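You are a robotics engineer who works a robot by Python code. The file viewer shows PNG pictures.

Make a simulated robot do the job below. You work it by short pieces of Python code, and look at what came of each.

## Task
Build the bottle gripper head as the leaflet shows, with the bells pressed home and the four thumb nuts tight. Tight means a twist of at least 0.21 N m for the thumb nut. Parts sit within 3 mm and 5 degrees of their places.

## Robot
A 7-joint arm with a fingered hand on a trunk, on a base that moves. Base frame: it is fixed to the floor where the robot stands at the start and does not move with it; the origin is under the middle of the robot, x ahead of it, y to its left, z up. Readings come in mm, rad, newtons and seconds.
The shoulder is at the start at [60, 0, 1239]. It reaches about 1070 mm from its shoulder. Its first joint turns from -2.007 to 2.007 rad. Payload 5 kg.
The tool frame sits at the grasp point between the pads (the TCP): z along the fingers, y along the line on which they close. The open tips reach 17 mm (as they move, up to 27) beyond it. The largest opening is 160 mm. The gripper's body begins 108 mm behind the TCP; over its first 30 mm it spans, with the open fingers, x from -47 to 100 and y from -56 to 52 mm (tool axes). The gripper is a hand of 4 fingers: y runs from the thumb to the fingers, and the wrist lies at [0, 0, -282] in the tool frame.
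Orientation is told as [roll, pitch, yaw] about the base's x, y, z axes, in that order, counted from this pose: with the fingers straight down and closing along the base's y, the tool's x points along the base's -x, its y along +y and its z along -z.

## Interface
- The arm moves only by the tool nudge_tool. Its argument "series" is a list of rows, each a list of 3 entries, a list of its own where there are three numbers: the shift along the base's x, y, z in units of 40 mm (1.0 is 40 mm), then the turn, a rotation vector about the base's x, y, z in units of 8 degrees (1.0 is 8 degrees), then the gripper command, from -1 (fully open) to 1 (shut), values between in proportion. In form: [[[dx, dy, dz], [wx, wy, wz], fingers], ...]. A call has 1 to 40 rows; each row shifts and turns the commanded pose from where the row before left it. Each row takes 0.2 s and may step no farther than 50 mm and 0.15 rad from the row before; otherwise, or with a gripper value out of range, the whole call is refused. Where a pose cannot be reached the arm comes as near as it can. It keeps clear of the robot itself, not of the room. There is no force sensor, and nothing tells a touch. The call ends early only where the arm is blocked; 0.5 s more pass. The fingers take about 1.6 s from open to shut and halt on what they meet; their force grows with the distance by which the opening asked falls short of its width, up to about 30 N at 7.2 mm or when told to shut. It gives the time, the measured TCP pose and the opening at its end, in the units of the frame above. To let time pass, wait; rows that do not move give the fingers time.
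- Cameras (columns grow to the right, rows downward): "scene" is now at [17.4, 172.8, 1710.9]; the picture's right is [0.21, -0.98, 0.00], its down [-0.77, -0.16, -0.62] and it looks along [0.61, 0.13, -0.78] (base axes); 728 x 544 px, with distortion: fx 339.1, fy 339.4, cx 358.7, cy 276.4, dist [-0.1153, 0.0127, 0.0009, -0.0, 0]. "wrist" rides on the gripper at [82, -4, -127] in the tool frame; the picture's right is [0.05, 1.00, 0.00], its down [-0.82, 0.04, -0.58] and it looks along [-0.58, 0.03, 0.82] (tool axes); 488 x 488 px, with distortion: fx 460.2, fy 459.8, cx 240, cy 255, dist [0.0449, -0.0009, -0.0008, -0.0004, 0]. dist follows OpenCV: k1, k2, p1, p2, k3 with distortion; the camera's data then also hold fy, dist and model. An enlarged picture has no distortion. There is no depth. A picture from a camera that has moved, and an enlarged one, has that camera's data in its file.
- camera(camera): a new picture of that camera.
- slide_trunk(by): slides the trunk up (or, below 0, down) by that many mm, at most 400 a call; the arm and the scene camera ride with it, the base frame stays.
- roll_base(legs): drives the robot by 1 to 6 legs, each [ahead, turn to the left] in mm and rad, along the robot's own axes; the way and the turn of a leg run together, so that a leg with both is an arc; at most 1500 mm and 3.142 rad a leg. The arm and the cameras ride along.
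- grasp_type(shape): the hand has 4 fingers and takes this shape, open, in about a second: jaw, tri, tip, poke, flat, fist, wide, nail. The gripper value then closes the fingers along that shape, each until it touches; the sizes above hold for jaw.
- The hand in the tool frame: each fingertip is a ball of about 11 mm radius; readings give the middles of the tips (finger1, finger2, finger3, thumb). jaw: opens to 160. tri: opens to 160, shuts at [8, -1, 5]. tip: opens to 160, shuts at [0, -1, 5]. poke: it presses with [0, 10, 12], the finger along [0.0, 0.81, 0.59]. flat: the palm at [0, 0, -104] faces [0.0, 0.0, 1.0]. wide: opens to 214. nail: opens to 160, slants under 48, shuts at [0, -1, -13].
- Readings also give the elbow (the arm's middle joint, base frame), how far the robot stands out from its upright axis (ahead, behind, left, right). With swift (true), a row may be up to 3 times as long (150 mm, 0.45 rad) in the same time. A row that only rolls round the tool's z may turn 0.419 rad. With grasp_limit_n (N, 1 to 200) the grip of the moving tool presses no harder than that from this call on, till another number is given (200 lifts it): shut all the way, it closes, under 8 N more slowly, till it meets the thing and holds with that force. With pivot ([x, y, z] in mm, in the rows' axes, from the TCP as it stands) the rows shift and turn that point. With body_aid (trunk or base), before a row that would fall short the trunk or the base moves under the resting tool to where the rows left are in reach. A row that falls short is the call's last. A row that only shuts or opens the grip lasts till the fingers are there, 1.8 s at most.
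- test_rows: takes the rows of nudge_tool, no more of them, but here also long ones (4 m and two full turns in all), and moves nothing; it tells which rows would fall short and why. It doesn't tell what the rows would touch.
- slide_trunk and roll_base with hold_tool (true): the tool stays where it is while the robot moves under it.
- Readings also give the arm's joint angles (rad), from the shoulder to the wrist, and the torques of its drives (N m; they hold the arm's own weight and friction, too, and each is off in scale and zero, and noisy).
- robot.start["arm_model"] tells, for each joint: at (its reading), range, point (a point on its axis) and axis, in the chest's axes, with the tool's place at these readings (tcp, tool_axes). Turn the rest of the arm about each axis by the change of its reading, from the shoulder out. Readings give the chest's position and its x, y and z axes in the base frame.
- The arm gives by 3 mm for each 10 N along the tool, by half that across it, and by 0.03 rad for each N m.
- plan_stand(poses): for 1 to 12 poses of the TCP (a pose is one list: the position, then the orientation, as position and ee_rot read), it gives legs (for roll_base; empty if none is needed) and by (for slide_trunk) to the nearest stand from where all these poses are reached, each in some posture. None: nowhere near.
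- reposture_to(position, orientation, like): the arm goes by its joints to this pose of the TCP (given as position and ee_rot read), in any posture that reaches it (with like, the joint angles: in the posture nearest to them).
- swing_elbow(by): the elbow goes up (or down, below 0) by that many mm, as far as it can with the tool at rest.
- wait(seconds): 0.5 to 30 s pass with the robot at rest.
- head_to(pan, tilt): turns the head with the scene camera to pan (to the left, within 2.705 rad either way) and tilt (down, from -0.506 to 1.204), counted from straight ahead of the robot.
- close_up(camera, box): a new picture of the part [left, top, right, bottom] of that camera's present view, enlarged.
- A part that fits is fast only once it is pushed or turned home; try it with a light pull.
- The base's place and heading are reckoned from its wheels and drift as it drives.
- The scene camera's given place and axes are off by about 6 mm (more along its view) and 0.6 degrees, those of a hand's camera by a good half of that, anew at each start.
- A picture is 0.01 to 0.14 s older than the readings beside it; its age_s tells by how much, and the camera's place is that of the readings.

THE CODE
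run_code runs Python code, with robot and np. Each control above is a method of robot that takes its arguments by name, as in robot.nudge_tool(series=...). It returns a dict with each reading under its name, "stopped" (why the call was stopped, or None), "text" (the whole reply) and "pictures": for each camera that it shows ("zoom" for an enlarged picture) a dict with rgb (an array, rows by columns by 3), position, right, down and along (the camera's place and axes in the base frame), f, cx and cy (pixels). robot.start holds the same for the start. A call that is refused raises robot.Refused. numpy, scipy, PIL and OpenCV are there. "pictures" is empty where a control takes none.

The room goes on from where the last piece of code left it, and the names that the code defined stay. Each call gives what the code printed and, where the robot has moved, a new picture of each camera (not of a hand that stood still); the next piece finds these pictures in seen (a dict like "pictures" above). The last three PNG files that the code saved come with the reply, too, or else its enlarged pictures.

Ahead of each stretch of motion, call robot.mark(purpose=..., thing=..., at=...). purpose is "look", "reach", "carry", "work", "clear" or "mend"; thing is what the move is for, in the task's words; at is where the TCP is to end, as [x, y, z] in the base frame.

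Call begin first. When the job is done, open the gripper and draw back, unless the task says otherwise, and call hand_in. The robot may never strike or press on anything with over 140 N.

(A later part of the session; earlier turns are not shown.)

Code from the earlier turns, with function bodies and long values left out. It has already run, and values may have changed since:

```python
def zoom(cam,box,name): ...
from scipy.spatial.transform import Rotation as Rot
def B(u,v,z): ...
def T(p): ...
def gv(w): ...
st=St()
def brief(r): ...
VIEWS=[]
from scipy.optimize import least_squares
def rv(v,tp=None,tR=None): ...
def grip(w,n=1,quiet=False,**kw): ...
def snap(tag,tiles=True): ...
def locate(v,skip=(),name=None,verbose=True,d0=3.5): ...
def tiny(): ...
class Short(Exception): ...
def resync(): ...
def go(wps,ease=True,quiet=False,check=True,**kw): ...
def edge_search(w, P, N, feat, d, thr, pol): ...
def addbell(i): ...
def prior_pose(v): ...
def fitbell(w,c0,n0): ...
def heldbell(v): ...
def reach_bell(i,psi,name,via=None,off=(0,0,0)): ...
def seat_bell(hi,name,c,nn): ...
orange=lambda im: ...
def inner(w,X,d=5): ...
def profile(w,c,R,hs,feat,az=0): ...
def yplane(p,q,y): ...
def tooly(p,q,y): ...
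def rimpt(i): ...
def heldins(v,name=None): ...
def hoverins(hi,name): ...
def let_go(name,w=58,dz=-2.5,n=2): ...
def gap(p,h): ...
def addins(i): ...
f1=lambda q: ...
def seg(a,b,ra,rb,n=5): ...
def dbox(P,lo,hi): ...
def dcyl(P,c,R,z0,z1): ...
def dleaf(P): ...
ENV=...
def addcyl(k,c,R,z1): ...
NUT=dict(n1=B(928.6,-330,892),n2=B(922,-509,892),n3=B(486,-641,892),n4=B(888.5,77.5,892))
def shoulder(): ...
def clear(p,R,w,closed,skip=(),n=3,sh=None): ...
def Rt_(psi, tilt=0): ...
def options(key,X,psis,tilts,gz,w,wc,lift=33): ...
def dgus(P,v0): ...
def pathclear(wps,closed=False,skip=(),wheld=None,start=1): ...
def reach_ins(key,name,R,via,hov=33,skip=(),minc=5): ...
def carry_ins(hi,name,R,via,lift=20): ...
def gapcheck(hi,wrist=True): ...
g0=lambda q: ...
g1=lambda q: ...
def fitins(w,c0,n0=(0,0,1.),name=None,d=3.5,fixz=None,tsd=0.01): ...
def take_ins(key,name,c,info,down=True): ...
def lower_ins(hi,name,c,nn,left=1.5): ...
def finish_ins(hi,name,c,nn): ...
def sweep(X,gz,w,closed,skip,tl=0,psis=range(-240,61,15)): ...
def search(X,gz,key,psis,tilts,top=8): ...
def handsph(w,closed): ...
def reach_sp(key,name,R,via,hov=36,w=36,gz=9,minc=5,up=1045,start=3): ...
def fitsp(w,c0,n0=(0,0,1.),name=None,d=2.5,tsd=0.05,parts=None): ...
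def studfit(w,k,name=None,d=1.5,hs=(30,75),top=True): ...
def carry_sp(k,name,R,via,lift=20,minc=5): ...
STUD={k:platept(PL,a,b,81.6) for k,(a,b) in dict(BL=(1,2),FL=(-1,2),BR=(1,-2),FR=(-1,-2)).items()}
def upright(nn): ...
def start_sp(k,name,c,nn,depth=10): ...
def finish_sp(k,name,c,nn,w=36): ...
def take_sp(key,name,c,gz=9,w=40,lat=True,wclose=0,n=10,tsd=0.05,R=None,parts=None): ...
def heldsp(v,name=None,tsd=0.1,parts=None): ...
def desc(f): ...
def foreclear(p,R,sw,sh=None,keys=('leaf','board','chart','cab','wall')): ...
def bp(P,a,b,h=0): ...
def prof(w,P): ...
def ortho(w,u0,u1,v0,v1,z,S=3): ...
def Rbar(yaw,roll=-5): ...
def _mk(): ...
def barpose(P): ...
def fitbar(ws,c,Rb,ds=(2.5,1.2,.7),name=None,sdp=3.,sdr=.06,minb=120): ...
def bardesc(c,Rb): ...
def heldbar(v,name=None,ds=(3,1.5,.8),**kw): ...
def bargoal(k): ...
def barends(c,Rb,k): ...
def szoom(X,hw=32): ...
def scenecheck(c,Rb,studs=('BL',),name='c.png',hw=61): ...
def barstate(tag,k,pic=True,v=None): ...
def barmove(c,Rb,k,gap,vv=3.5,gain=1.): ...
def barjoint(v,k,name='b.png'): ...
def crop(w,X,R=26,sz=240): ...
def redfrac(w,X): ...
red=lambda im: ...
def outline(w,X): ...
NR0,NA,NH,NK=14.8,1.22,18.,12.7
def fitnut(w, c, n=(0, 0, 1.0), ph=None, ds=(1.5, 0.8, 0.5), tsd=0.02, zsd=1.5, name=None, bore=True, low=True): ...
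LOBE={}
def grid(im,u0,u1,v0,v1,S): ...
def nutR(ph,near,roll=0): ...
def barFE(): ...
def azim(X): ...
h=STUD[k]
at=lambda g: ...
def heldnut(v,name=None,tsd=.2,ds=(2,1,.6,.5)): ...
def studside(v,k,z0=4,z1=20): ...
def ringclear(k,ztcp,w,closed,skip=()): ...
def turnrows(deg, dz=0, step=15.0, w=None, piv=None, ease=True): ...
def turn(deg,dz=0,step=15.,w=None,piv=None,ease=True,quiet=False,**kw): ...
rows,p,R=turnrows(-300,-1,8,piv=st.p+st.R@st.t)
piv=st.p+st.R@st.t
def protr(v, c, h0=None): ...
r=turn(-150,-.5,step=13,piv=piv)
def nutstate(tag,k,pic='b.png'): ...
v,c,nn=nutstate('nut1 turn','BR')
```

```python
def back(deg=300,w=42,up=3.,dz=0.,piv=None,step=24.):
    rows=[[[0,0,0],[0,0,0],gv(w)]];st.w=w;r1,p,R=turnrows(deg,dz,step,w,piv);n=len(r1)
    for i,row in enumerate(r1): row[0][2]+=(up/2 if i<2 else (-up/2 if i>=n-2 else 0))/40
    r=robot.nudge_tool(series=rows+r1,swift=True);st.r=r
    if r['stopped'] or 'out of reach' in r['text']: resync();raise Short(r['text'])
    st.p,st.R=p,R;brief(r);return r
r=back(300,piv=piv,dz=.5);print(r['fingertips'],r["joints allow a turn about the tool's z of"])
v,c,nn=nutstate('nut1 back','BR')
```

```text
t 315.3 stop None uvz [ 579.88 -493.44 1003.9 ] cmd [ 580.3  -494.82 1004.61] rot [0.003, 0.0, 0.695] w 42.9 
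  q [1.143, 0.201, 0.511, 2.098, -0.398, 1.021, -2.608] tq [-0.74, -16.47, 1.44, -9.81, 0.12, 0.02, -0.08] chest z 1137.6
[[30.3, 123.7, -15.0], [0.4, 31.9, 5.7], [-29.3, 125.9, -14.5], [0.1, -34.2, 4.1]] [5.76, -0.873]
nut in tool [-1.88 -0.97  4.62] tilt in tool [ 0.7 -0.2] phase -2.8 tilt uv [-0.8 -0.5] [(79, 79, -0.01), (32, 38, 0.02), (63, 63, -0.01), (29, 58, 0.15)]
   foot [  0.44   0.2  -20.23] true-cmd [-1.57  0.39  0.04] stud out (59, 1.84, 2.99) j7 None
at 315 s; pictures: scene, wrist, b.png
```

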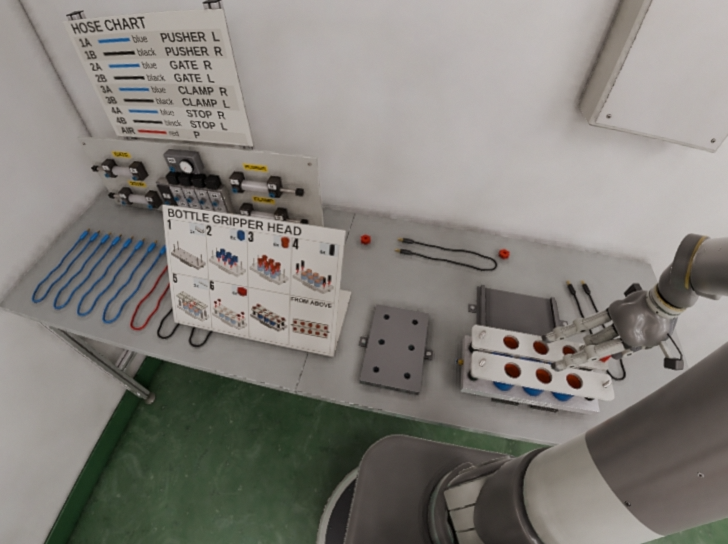

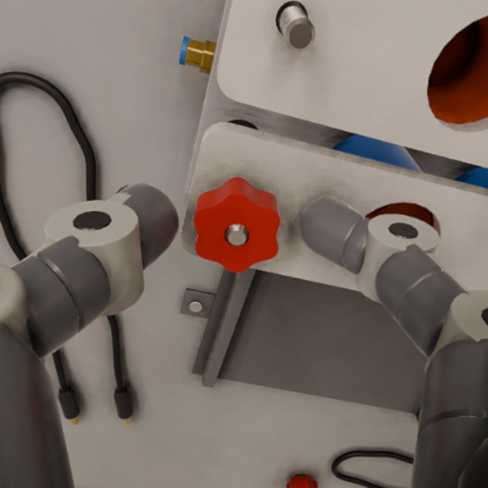

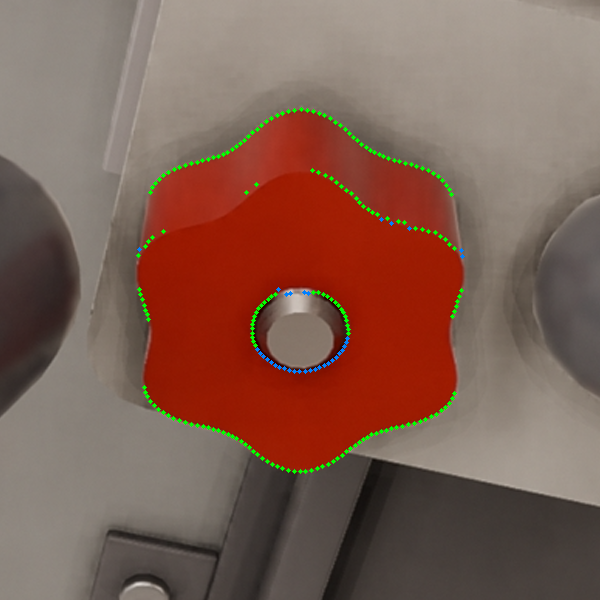

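```python
def stroke(deg,piv,n=10,step=14.,dz0=0.,wc=0):
    rows=[[[0,0,0],[0,0,0],gv(wc)]];st.w=wc;r1,p,R=turnrows(-deg,dz0-deg*1.25/360,step,wc,piv)
    r=robot.nudge_tool(series=rows+r1,swift=True,grasp_limit_n=n);st.r=r
    if r['stopped'] or 'out of reach' in r['text']: resync();raise Short(r['text'])
    st.p,st.R=p,R;brief(r);return r
r=stroke(300,piv,dz0=.3);v,c,nn=nutstate('nut1 turn','BR')
```

```text
t 321.6 stop None uvz [ 580.22 -495.18 1003.6 ] cmd [ 580.46 -496.14 1003.87] rot [0.003, -0.002, 1.736] w 26.0 
  q [0.599, 0.183, -0.082, 2.089, -0.253, 1.019, 2.503] tq [-0.52, -19.71, -0.34, -11.01, -0.19, -0.12, -0.12] chest z 1137.1
nut in tool [-2.02 -0.09  5.22] tilt in tool [1.1 0.6] phase -7.5 tilt uv [-0.9 -0.9] [(72, 75, -0.0), (16, 21, 0.02), (62, 62, -0.01), (32, 53, 0.12)]
   foot [  0.27   0.34 -21.05] true-cmd [-0.58 -0.69  0.56] stud out (59, 3.01, 2.98) j7 None
at 322 s; pictures: scene, wrist, b.png
```

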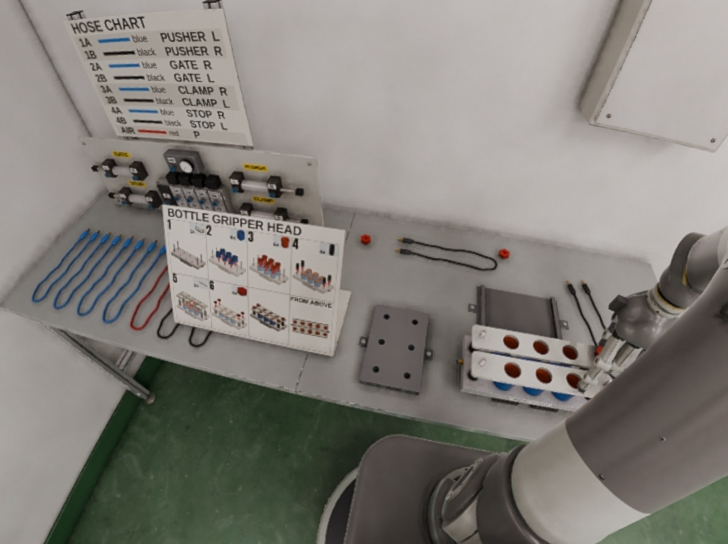

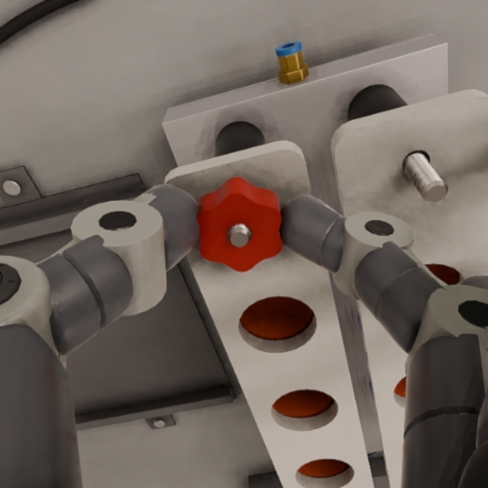

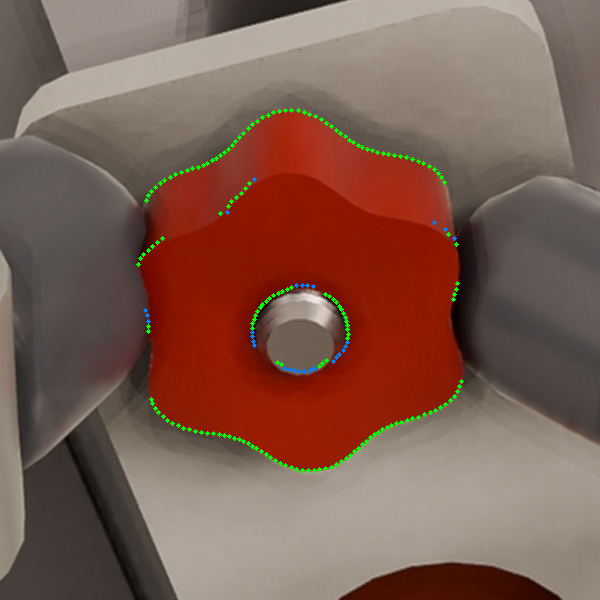

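```python
r=back(306,piv=piv,dz=.2)
r=stroke(270,piv,n=14);v,c,nn=nutstate('nut1 turn','BR')
```

```text
t 326.1 stop None uvz [ 579.65 -494.55 1003.  ] cmd [ 580.25 -494.95 1004.07] rot [0.005, -0.002, 0.801] w 41.1 
  q [1.134, 0.204, 0.501, 2.094, -0.394, 1.021, -2.717] tq [-0.96, -17.17, 1.55, -9.76, 0.17, 0.07, -0.1] chest z 1137.2
t 331.8 stop None uvz [ 580.18 -495.05 1003.  ] cmd [ 581.14 -496.62 1003.13] rot [0.002, -0.002, 2.36] w 26.2 
  q [0.597, 0.185, -0.084, 2.093, -0.25, 1.012, 1.878] tq [-0.28, -19.67, -1.3, -11.93, -0.63, -0.61, -0.02] chest z 1137.3
nut in tool [-1.4  -0.64  5.45] tilt in tool [1.8 0.9] phase -6.5 tilt uv [ 0.2 -2. ] [(72, 74, -0.0), (9, 13, 0.01), (62, 62, -0.0), (35, 41, 0.02)]
   foot [  0.24   0.74 -22.86] true-cmd [-0.34  0.19 -0.28] stud out (54, 4.11, 2.98) j7 None
at 332 s; pictures: scene, wrist, b.png
```

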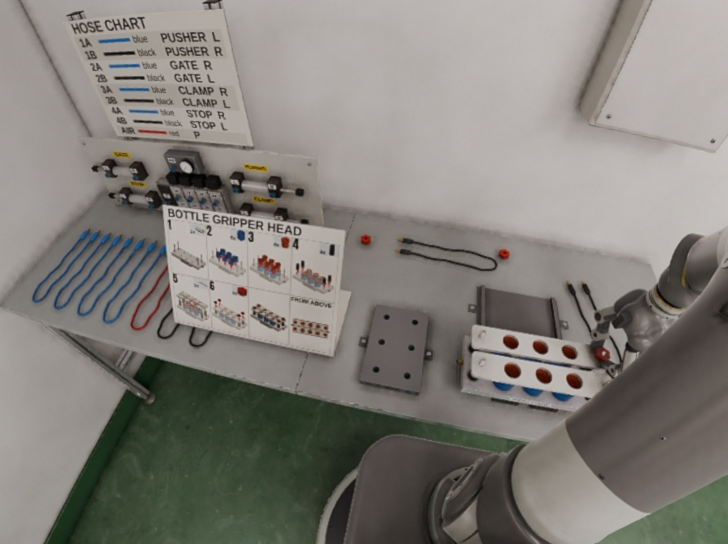

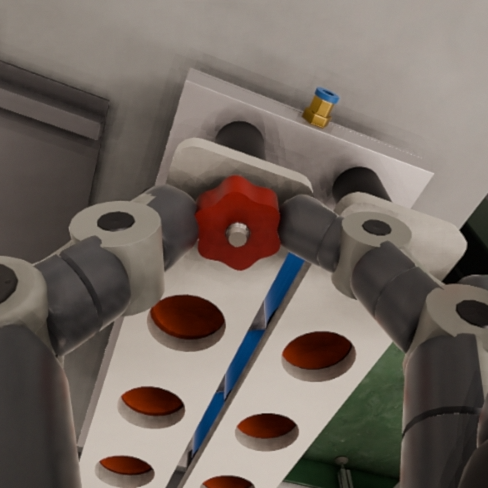

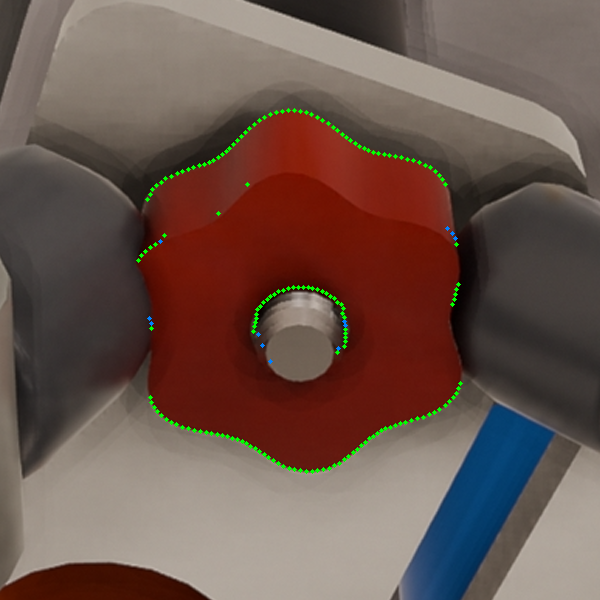

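```python
print(np.round([l['r']['joint torques'][6] for l in st.log[-60:]],2), np.mean([l['r']['joint torques'][6] for l in st.log[-60:]]),np.std([l['r']['joint torques'][6] for l in st.log[-60:]]))
def nutphase(tag):
    v=snap(tag);tp,tR=v['cmd'];e=tR@[np.cos(st.ph),np.sin(st.ph),0]
    c,nn,ph,info=fitnut(rv(v),tp+tR@st.t,ph=np.arctan2(e[1],e[0]),tsd=.01,zsd=3,ds=(2.5,1.5,.8,.5),bore=False,name='b.png');e=tR.T@[np.cos(ph),np.sin(ph),0];st.ph=np.arctan2(e[1],e[0]);st.t=tR.T@(c-tp)
    return round(np.degrees(st.ph),1),round(np.degrees(ph),1),np.round(st.t,1),protr(v,c)
print(nutphase('x'))
for i in range(4):
    r=turn(-14,-.04,step=7,piv=piv,ease=False,quiet=True,grasp_limit_n=22);tq=r['joint torques'][6];ph_=nutphase('nut1 snug');print('j7',r['joint angles'][6],'tq',tq,ph_)
    if tq>.13 or ph_[0]<-13: break
```

```text
[-0.12 -0.06 -0.1  -0.03 -0.06 -0.02 -0.1  -0.14 -0.11 -0.08 -0.17 -0.12 -0.12 -0.12 -0.13 -0.16 -0.06 -0.1  -0.02 -0.05 -0.15 -0.07 -0.09 -0.05
 -0.11 -0.08 -0.08 -0.13 -0.08 -0.16 -0.06 -0.11 -0.08 -0.08 -0.18 -0.12 -0.16 -0.03 -0.02 -0.08 -0.1  -0.11 -0.13 -0.13 -0.11 -0.09 -0.09 -0.13
 -0.09 -0.11 -0.06 -0.15 -0.07 -0.06 -0.14 -0.05 -0.06 -0.08 -0.06 -0.12] -0.09549999999999999 0.03900534151454986
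(np.float64(-6.9), np.float64(-37.6), array([-1.5, -0.7,  5.1]), (60, 3.74, 2.98))
j7 2.114 tq -0.1 (np.float64(-7.6), np.float64(-50.9), array([-1.3, -0.4,  5.3]), (59, 3.8, 2.99))
j7 2.372 tq -0.04 (np.float64(-7.7), np.float64(-64.7), array([-1.3, -0.3,  5.7]), (59, 4.19, 2.99))
j7 2.606 tq -0.04 (np.float64(-8.0), np.float64(-78.4), array([-1.2, -0.3,  5.7]), (60, 4.22, 2.99))
j7 2.836 tq -0.03 (np.float64(-8.0), np.float64(-92.5), array([-1.3, -0.2,  5.7]), (60, 4.03, 2.98))
at 335 s; pictures: scene, wrist, b.png
```

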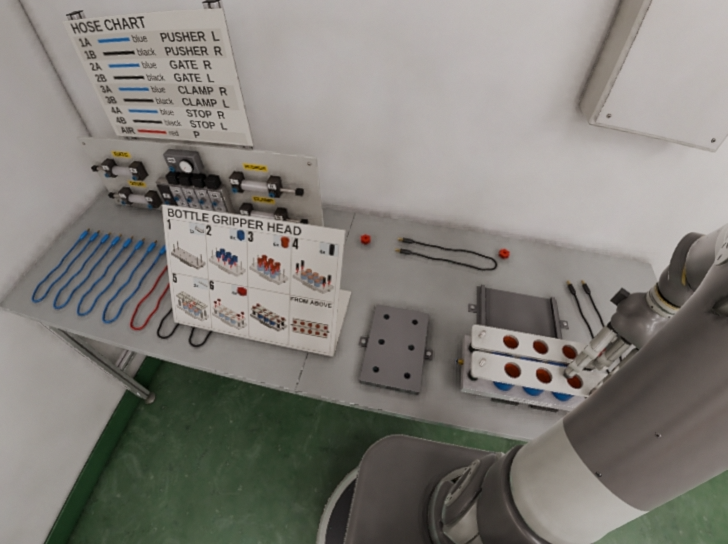

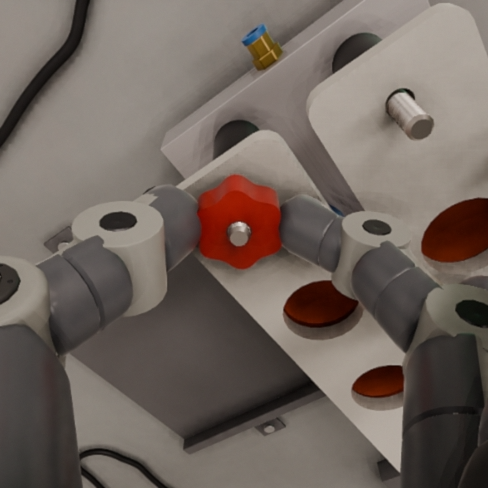

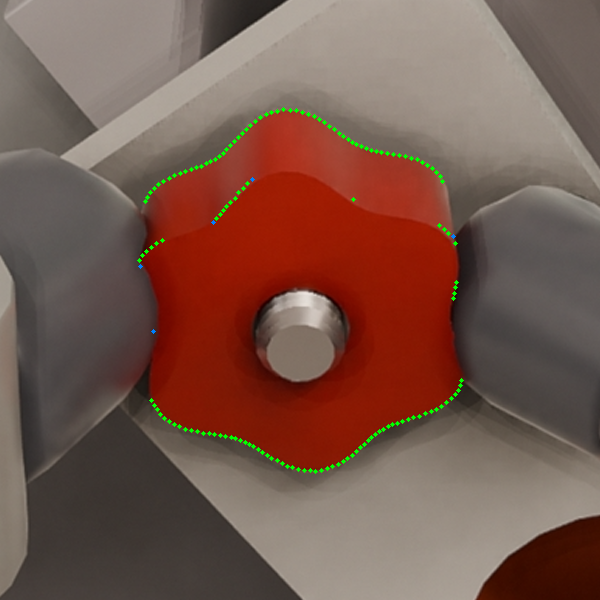

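```python
r=back(186,piv=piv,dz=.2);st.ph=np.radians(-2);print(nutphase('x'))
r=grip(0,grasp_limit_n=22,quiet=True);tot=0
for i in range(10):
    r=turn(-16,-.04,step=8,piv=piv,ease=False,quiet=True);tot+=16;tq=r['joint torques'][6];ph_=nutphase('nut1 snug');print(tot,'j7',r['joint angles'][6],'tq',tq,ph_)
    if tq>.1 or ph_[0]<-12: break
```

```text
t 339.4 stop None uvz [ 582.3  -492.88 1004.2 ] cmd [ 582.76 -494.81 1003.17] rot [-0.003, 0.005, -1.649] w 42.8 
  q [0.846, 0.187, 0.19, 2.091, -0.312, 1.018, -0.337] tq [-0.69, -18.91, 0.58, -9.74, 0.06, -0.11, -0.1] chest z 1137.1
(np.float64(-2.2), np.float64(87.7), array([-2.2, -1.1,  5.9]), (60, 3.7, 3.0))
16 j7 -0.058 tq -0.03 (np.float64(-3.2), np.float64(72.8), array([-2.8, -1.4,  5.7]), (60, 3.74, 3.0))
32 j7 0.211 tq -0.05 (np.float64(-2.9), np.float64(56.5), array([-2.9, -1.3,  5.9]), (60, 3.76, 2.99))
48 j7 0.482 tq -0.14 (np.float64(-3.0), np.float64(40.6), array([-2.8, -1.3,  6. ]), (60, 3.77, 3.0))
64 j7 0.757 tq -0.1 (np.float64(-3.3), np.float64(24.9), array([-2.6, -1.2,  6.4]), (60, 3.78, 3.0))
80 j7 1.037 tq -0.05 (np.float64(-3.7), np.float64(9.3), array([-2.7, -1.2,  6.3]), (60, 4.04, 3.0))
96 j7 1.299 tq -0.02 (np.float64(-4.1), np.float64(-6.3), array([-2.7, -1.1,  6.4]), (60, 4.25, 2.99))
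112 j7 1.571 tq -0.04 (np.float64(-4.8), np.float64(-21.6), array([-2.6, -1.2,  6.5]), (60, 4.37, 2.98))
128 j7 1.859 tq -0.04 (np.float64(-5.7), np.float64(-36.8), array([-2.5, -1.2,  6.7]), (60, 4.35, 2.99))
144 j7 2.126 tq -0.04 (np.float64(-7.3), np.float64(-51.1), array([-2.2, -1.3,  6.9]), (60, 4.34, 2.99))
160 j7 2.398 tq -0.01 (np.float64(-8.9), np.float64(-65.5), array([-2. , -0.8,  7.1]), (59, 4.74, 2.99))
at 350 s; pictures: scene, wrist, b.png
```

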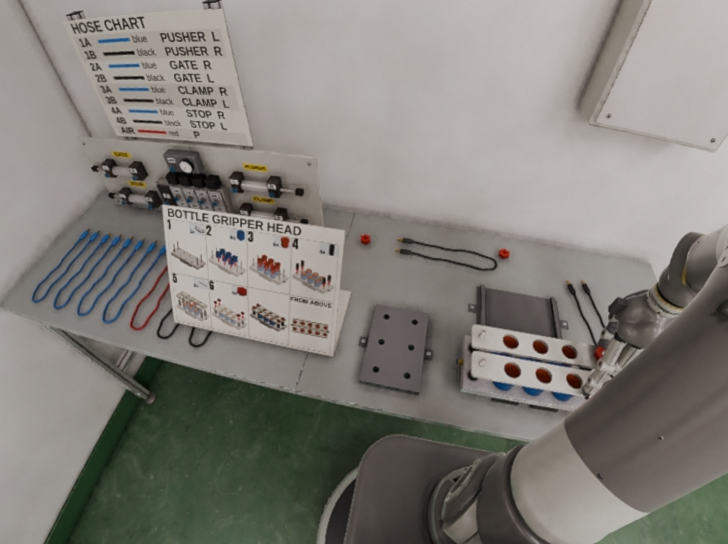

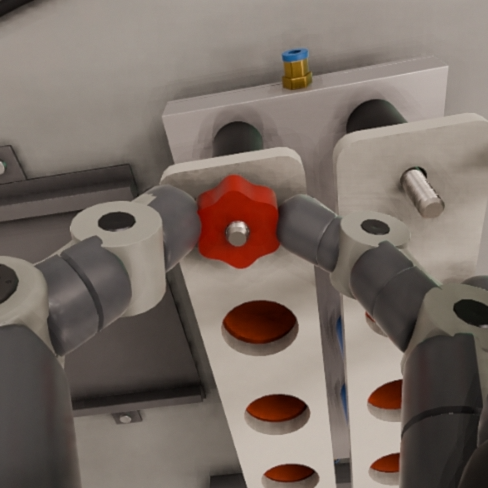

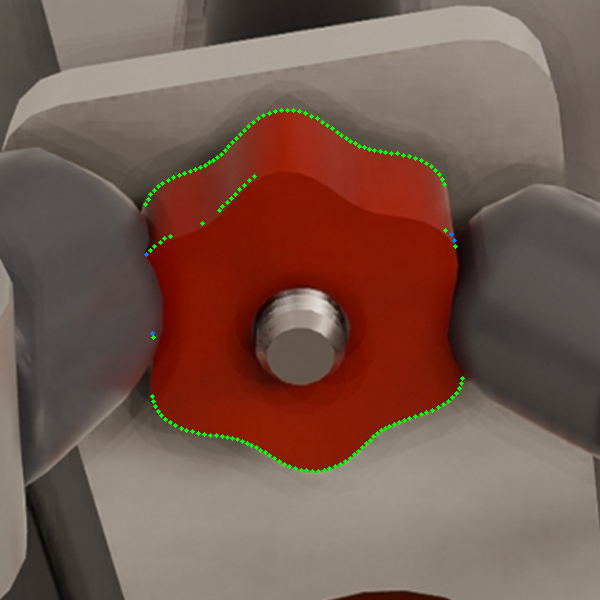

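```python
for i in range(3):
    r=turn(-10,-.25,step=5,piv=piv,ease=False,quiet=True);tot+=10;tq=r['joint torques'][6];ph_=nutphase('nut1 snug');print(tot,'j7',r['joint angles'][6],'tq',r['joint torques'],ph_)
    if tq>.25 or ph_[0]<-16: break
```

```text
170 j7 2.557 tq [-1.25, -20.81, -0.21, -11.82, 0.38, 0.01, 0.03] (np.float64(-10.5), np.float64(-73.9), array([-1.9, -0.9,  6.9]), (59, 4.44, 2.97))
180 j7 2.733 tq [-0.97, -21.11, 0.64, -10.66, 0.66, 0.32, 0.04] (np.float64(-12.1), np.float64(-82.3), array([-1.4, -1. ,  7.1]), (59, 4.49, 2.98))
190 j7 2.89 tq [-0.84, -20.32, -0.18, -10.79, 0.22, -0.03, 0.07] (np.float64(-13.2), np.float64(-91.2), array([-1.5, -1. ,  6.9]), (60, 4.51, 2.99))
at 353 s; pictures: scene, wrist, b.png
```

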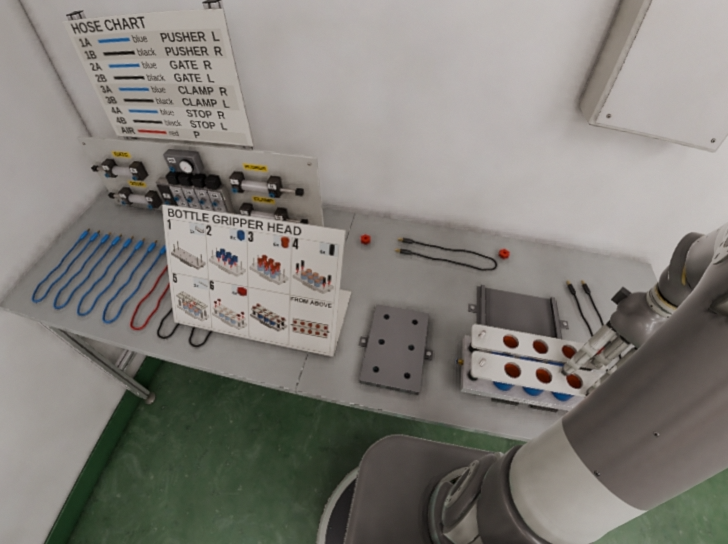

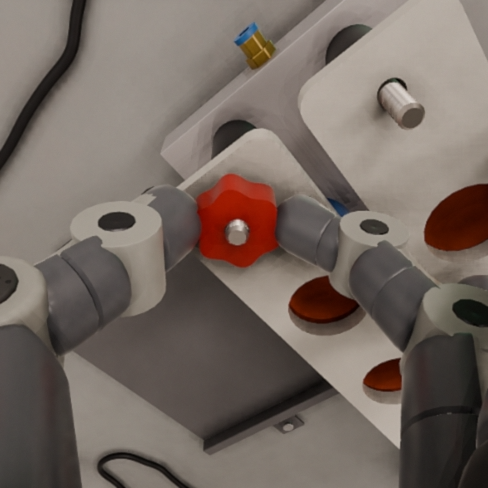

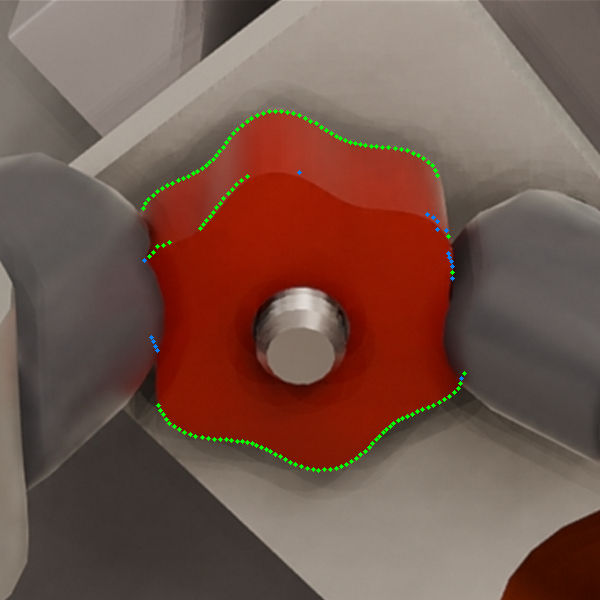

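```python
r=back(131,piv=piv,dz=-.6);st.ph=np.radians(-2);print(nutphase('x'),r['joint torques'])
dz=np.clip(st.t[2]-5.2,0,2)
if dz>.6: go([dict(p=st.p-[0,0,dz],v=3)],quiet=True);print(nutphase('x'))
r=grip(0,grasp_limit_n=200,quiet=True);tot=0;print(nutphase('x'),r['joint torques'])
for i in range(9):
    r=turn(-12,-.04,step=6,piv=piv,ease=False,quiet=True);tot+=12;tq=r['joint torques'][6];ph_=nutphase('nut1 tight');print(tot,'j7',r['joint angles'][6],'tq',tq,ph_)
    if tq>.26 or ph_[0]<-20: break
```

```text
t 356.2 stop None uvz [ 581.3  -494.83 1004.5 ] cmd [ 582.61 -496.12 1001.42] rot [0.001, -0.002, -2.677] w 41.6 
  q [0.747, 0.185, 0.086, 2.091, -0.295, 1.012, 0.677] tq [-0.52, -19.08, 0.25, -9.93, -0.08, -0.08, -0.13] chest z 1136.4
(np.float64(-2.9), np.float64(29.4), array([-2.1, -0.7,  5.8]), (60, 4.21, 3.0)) [-0.52, -19.08, 0.25, -9.93, -0.08, -0.08, -0.13]
(np.float64(-2.9), np.float64(29.4), array([-2.4, -1.3,  5.7]), (60, 4.21, 3.0))
(np.float64(-2.9), np.float64(29.5), array([-2.9, -1.5,  5. ]), (60, 4.2, 3.0)) [-0.66, -18.48, -0.27, -8.83, -0.52, -0.1, -0.03]
12 j7 0.874 tq 0.12 (np.float64(-14.1), np.float64(28.7), array([-2.4, -1.5,  5.1]), (60, 4.21, 2.99))
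24 j7 1.08 tq 0.24 (np.float64(-15.3), np.float64(17.9), array([-2.3, -1.1,  4.9]), (60, 4.22, 2.99))
36 j7 1.283 tq 0.19 (np.float64(-15.8), np.float64(6.3), array([-2.4, -1.1,  5.1]), (60, 4.36, 2.99))
48 j7 1.484 tq 0.23 (np.float64(-16.8), np.float64(-4.6), array([-2.4, -1. ,  5. ]), (60, 4.46, 2.97))
60 j7 1.688 tq 0.18 (np.float64(-18.1), np.float64(-15.3), array([-2.6, -0.9,  5.2]), (59, 4.46, 2.98))
72 j7 1.887 tq 0.31 (np.float64(-20.3), np.float64(-25.1), array([-2.4, -0.9,  5.4]), (60, 4.47, 2.99))
at 364 s; pictures: scene, wrist, b.png
```

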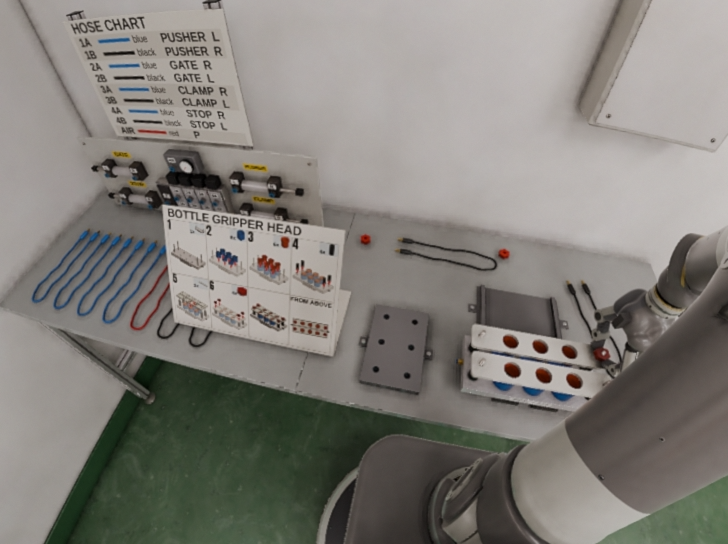

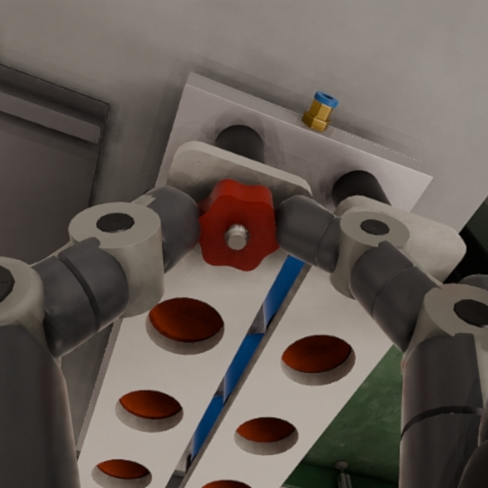

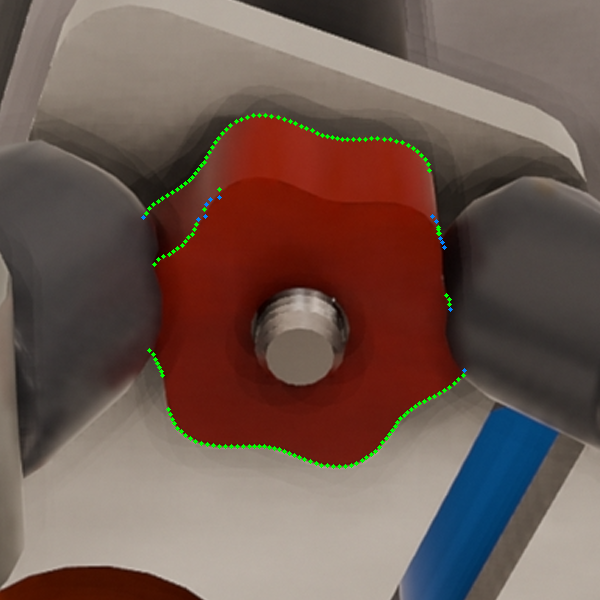

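```python
zz=zoom('scene',[575,333,631,375],'a.png')
v=snap('nut1 chk');tp,tR=locate(v,name='b.png');print('TCP over bar',tp[2]-979.9,st.r['fingertips'],st.r['joint torques'])
print([ (vv['tag'],np.round(vv['st']['joint torques'][:6],1).tolist()) for vv in VIEWS[-11:]])
```

```text
loc {'back': (92, np.float64(0.19)), 'right': (61, np.float64(0.08)), 'eFf': (68, np.float64(0.07)), 'hB64': (47, np.float64(0.12)), 'hB0': (68, np.float64(0.15)), 'hB-64': (70, np.float64(0.24)), 'eBb': (63, np.float64(0.1))} 
  true-cmd [-1.9  -0.76  1.47] [  1.15 -11.95  14.44] true-prior [ -0.92  -1.69  -0.05   3.95 -10.4    5.47] sd [0.06 0.06 0.09 0.55 0.71 0.35]
TCP over bar 22.132416039952545 [[30.1, 93.8, 5.6], [0.3, 21.1, 5.2], [-29.9, 94.4, 4.7], [0.2, -25.8, 3.1]] [-1.67, -19.68, 0.91, -11.16, 1.31, 0.24, 0.31]
[('nut1 snug', [-0.8, -20.3, -0.2, -10.8, 0.2, -0.0]), ('x', [-0.5, -19.1, 0.2, -9.9, -0.1, -0.1]), ('x', [-0.3, -17.6, 0.1, -9.9, -0.1, -0.3]), ('x', [-0.7, -18.5, -0.3, -8.8, -0.5, -0.1]), ('nut1 tight', [-0.9, -19.0, 0.1, -9.3, 0.2, -0.1]), ('nut1 tight', [-1.4, -18.6, 0.7, -8.5, 0.7, 0.4]), ('nut1 tight', [-1.2, -20.1, 1.0, -9.7, 0.6, 0.3]), ('nut1 tight', [-1.2, -19.8, 0.6, -10.8, 0.8, 0.2]), ('nut1 tight', [-1.7, -19.4, 1.8, -10.9, 1.2, 0.2]), ('nut1 tight', [-1.7, -19.7, 0.9, -11.2, 1.3, 0.2]), ('nut1 chk', [-1.7, -19.7, 0.9, -11.2, 1.3, 0.2])]
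at 364 s; pictures: a.png, b.png
```

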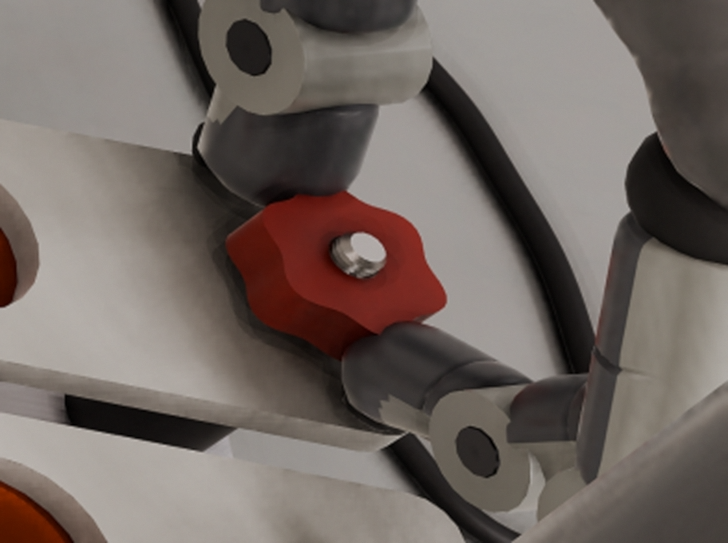

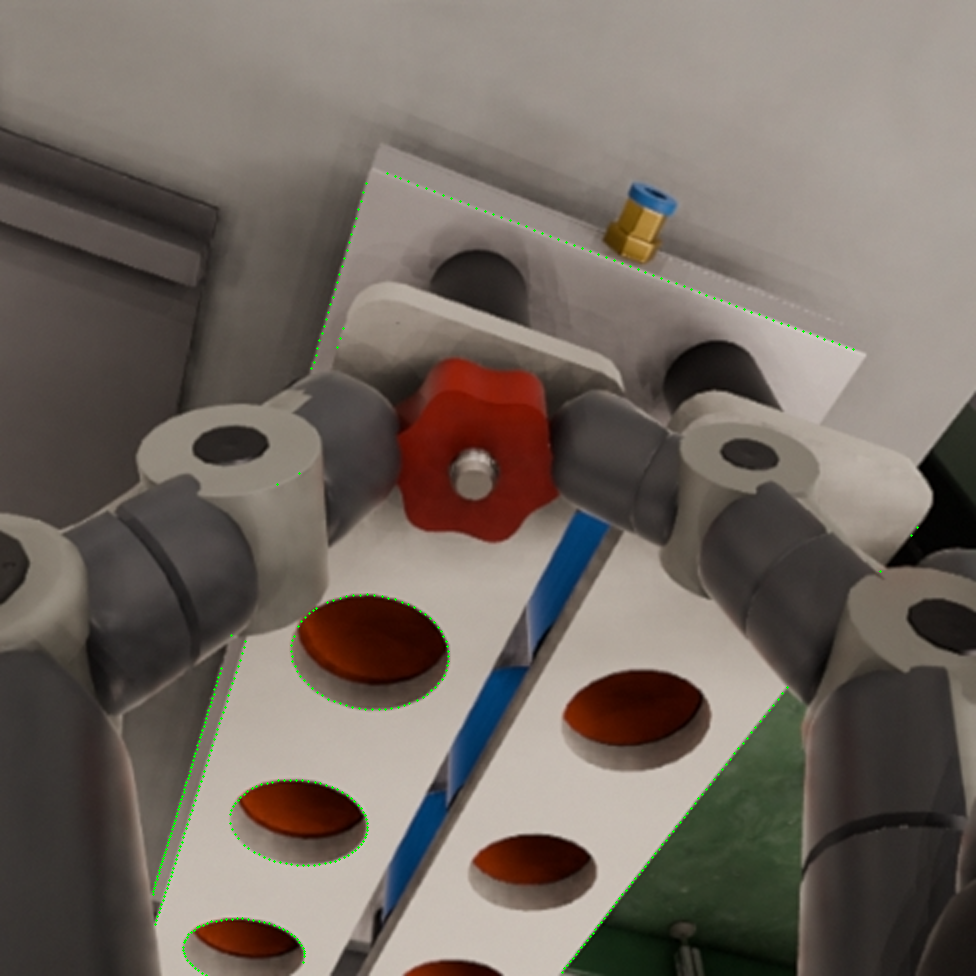

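```python
r=back(24,w=39,up=0,piv=piv,dz=1.6,step=8);st.ph=np.radians(4);print(nutphase('x'),r['joint torques'])
r=grip(0,quiet=True);tot=0;p_=nutphase('x');print(p_,r['joint torques']);a0=p_[1]
for i,d_ in enumerate((14,6,6,6)):
    r=turn(-d_,0,step=5,piv=piv,ease=False,quiet=True);tot+=d_;tq=[r['joint torques'][6]];ph_=nutphase('nut1 tight')
    print(tot,'j7',r['joint angles'][6],'tq',r['joint torques'],ph_)
    if (a0-ph_[1]+30)%60-30>6 or ph_[0]<-22: break
tq+=[robot.wait(seconds=.5)['joint torques'][6] for _ in range(2)];print(tq)
tp,tR=locate(VIEWS[-1],verbose=False);print('TCP over bar',tp[2]-979.9)
```

```text
t 366.5 stop None uvz [ 580.62 -495.95 1004.4 ] cmd [ 581.67 -496.66 1002.16] rot [0.001, 0.003, 2.76] w 38.5 
  q [0.628, 0.182, -0.049, 2.093, -0.26, 1.011, 1.489] tq [-0.56, -18.82, -0.23, -9.8, -0.03, -0.19, -0.11] chest z 1136.4
(np.float64(1.5), np.float64(-23.0), array([-2.3, -0.5,  7. ]), (59, 4.53, 2.97)) [-0.56, -18.82, -0.23, -9.8, -0.03, -0.19, -0.11]
(np.float64(1.6), np.float64(-23.0), array([-3.1, -0.5,  6.3]), (59, 4.45, 2.98)) [-1.38, -18.77, 0.64, -9.61, -0.07, 0.31, -0.08]
14 j7 1.712 tq [-1.3, -19.17, 1.1, -9.29, 0.83, 0.78, 0.11] (np.float64(-11.2), np.float64(-24.2), array([-2.9, -0.5,  6.5]), (60, 4.51, 2.98))
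20 j7 1.82 tq [-1.22, -19.88, 0.08, -9.72, 0.7, 0.3, 0.21] (np.float64(-17.1), np.float64(-24.3), array([-1.6, -0.3,  6.6]), (58, 4.49, 2.99))
26 j7 1.916 tq [-0.58, -19.03, -0.84, -9.9, 0.53, 0.1, 0.35] (np.float64(-20.5), np.float64(-27.0), array([-1.7, -0.2,  6.5]), (60, 4.44, 2.99))
32 j7 2.019 tq [0.55, -18.42, -2.75, -10.09, -0.41, 0.07, 0.39] (np.float64(-21.1), np.float64(-32.3), array([-1.7, -0.4,  6.5]), (60, 4.44, 2.99))
[0.39, 0.33, 0.39]
TCP over bar 21.518807144909147
at 372 s; pictures: scene, wrist, b.png
```

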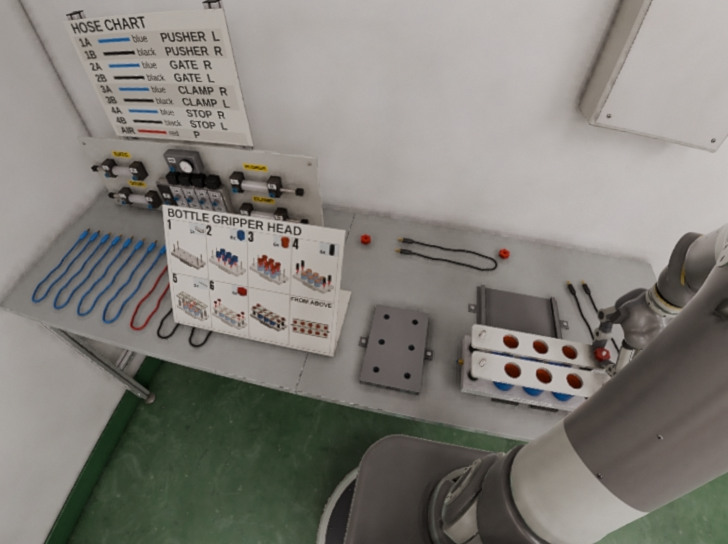

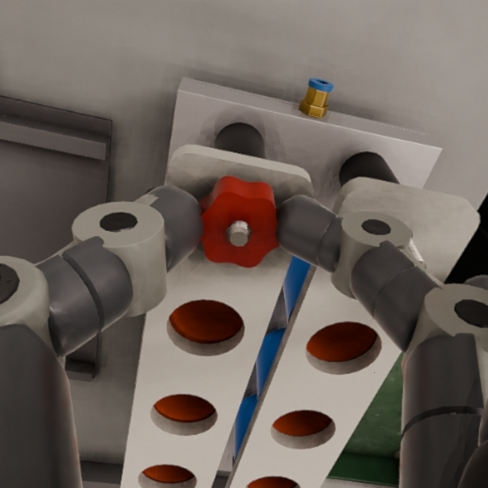

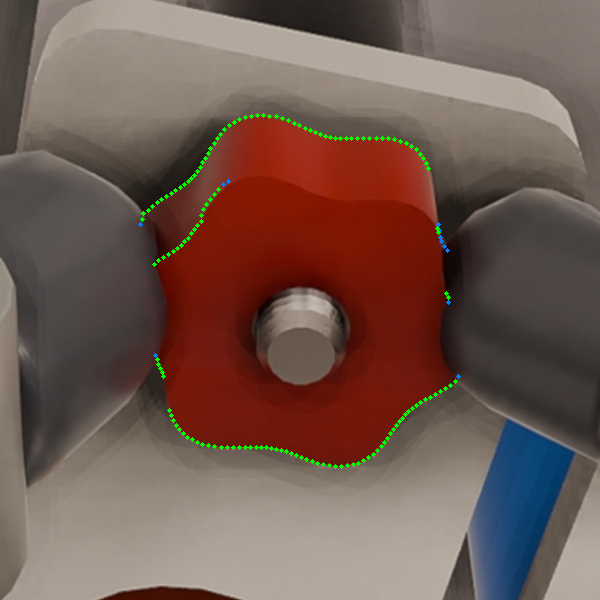

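```python
def nutabove(key,name,psi,via,hov=27,minc=4,up=45):
    R=Rt_(psi,0);tg=NUT[key]-R@[-.8,-.5,5.6];p0=st.p.copy()
    robot.mark(purpose='clear',thing='thumb nut',at=(p0+[0,0,up]).tolist());grip(41,quiet=True)
    wps=[dict(p=p0+[0,0,16],v=16),dict(p=p0+[0,0,up],b=18)]+via+[dict(p=tg+[0,0,hov],R=R,w=39,v=34)]
    assert pathclear(wps,start=2)>minc
    robot.mark(purpose='reach',thing=name,at=tg.tolist());r=go(wps);v=snap(name+' above')
    c,nn,ph,info=fitnut(rv(v),NUT[key],ph=np.radians(LOBE[key]+27.1),name='a.png',tsd=.005,zsd=2);print(T(c),(np.degrees(ph)-27.1)%60,info,r['fingertips']);return c,ph
def nuttake(key,name,psi,c,ph):
    R,psi=nutR(ph,psi);tg=c-R@[-.8,-.5,5.4]
    r=go([dict(p=tg+[0,0,8],R=R,v=11),dict(p=tg,v=4.5)],ease=False)
    for i in range(2):
        v=snap(name+' open');c,nn,ph,info=fitnut(rv(v),c,ph=ph,name='a.png',tsd=.005,zsd=3);t=st.R.T@(c-st.p);print('open',t,info,st.r['fingertips'])
        e=t-[-.8,-.5,5.4]
        assert np.abs(e).max()<4 and info[0][0]>50
        if i or (abs(e[0])<1.3 and abs(e[1])<1.8 and e[2]<.9): break
        go([dict(p=st.p+st.R@e,v=3)])
    r=grip(0,grasp_limit_n=10);ENV.pop(key);st.t=t;st.n=np.array([0,0,-1.]);st.ph=0
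    v=snap(name+' held');heldnut(v,'b.png')
addcyl('nutBR',T(STUD['BR']),16,998)
c,ph=nutabove('n3','thumb nut 2',LOBE['n3']-180,[dict(p=B(510,-620,1035),R=Rt_(-165,0),b=50)])
```

```text
clearance [(10.0, ('f2', 'nutBR'), 2), (13.8, ('thumb', 'nutBR'), 2), (14.5, ('f2', 'n3'), 19), (17.8, ('f2', 'studBR'), 2), (17.8, ('thumb', 'n3'), 19)] of 19
t 377.5 stop None uvz [ 485.5  -643.41  928.5 ] cmd [ 485.79 -644.1   926.3 ] rot [-0.002, 0.002, -1.788] w 38.8 
  q [1.072, 0.408, 0.031, 2.0, -0.244, 0.859, -0.55] tq [-0.89, -23.43, 0.23, -8.62, 0.12, -0.22, -0.1] chest z 1137.1
[ 483.98 -645.22  890.64] 50.465278991328 [(79, 79, -0.01), (62, 62, -0.01), (62, 62, 0.0), (60, 60, 0.11)] [[30.2, 123.9, -15.5], [-0.6, 30.7, 5.8], [-29.7, 123.4, -14.4], [0.3, -32.7, 4.0]]
at 377 s; pictures: scene, wrist, a.png
```

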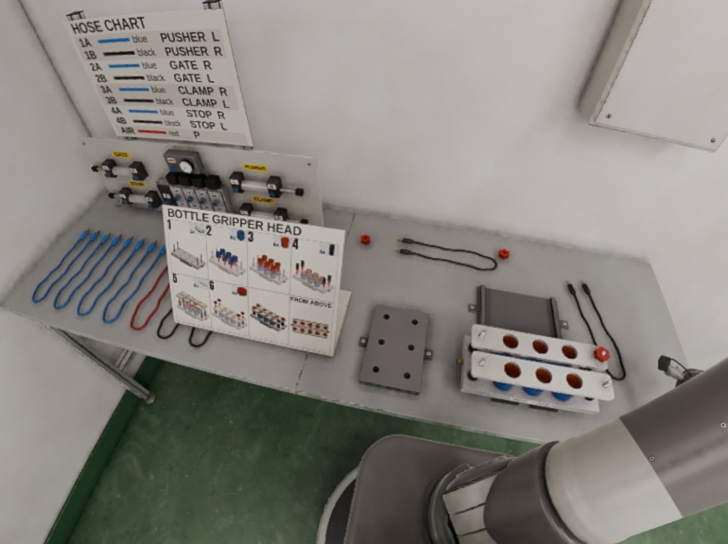

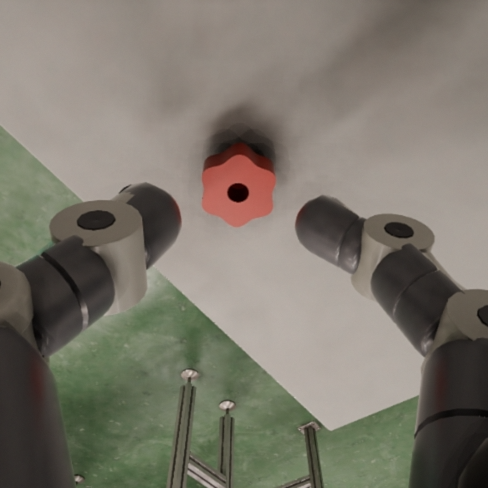

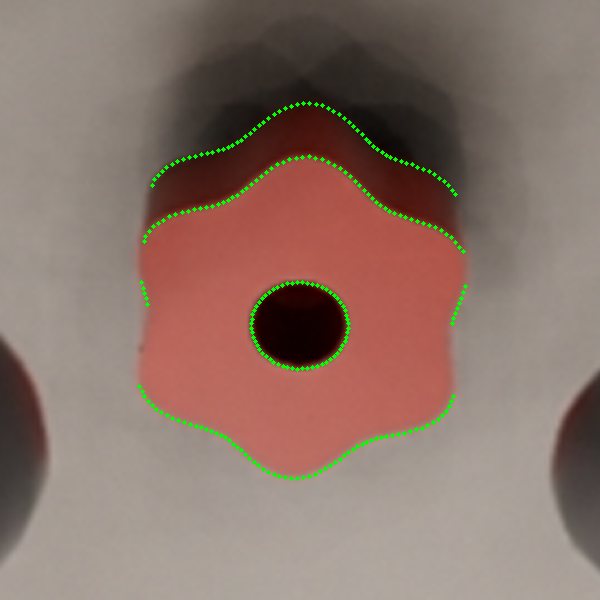

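```python
nuttake('n3','thumb nut 2',-129.5,c+[0,0,.4],ph)
```

```text
t 378.6 stop None uvz [ 484.15 -644.51  897.3 ] cmd [ 484.87 -644.92  896.44] rot [-0.002, 0.0, -1.79] w 38.8 
  q [1.103, 0.464, 0.065, 2.011, -0.25, 0.78, -0.503] tq [-0.64, -23.89, 0.34, -8.6, -0.09, -0.17, -0.13] chest z 1137.2
open [-0.33 -0.65  5.81] [(79, 79, -0.01), (62, 62, -0.02), (62, 62, 0.01), (60, 60, 0.11)] [[30.2, 123.9, -15.5], [-0.6, 30.7, 5.8], [-29.7, 123.4, -14.4], [0.3, -32.7, 4.0]]
t 379.9 stop None uvz [ 484.15 -644.51  897.3 ] cmd [ 484.87 -644.92  896.44] rot [0.0, 0.0, -1.79] w 28.3 
  q [1.103, 0.464, 0.065, 2.011, -0.25, 0.778, -0.503] tq [-0.32, -24.11, 1.0, -8.31, 0.07, -0.18, -0.11] chest z 1137.2
  tips [-0.3, 23.9, 5.9] [0.0, -25.3, 3.8]
nut in tool [-0.05  0.09  5.13] tilt in tool [-0.2  0.2] phase -0.2 tilt uv [ 0.1 -0.2] [(78, 78, -0.01), (62, 62, -0.01), (62, 62, -0.0), (60, 60, 0.11)]
at 380 s; pictures: scene, wrist, a.png, b.png
```

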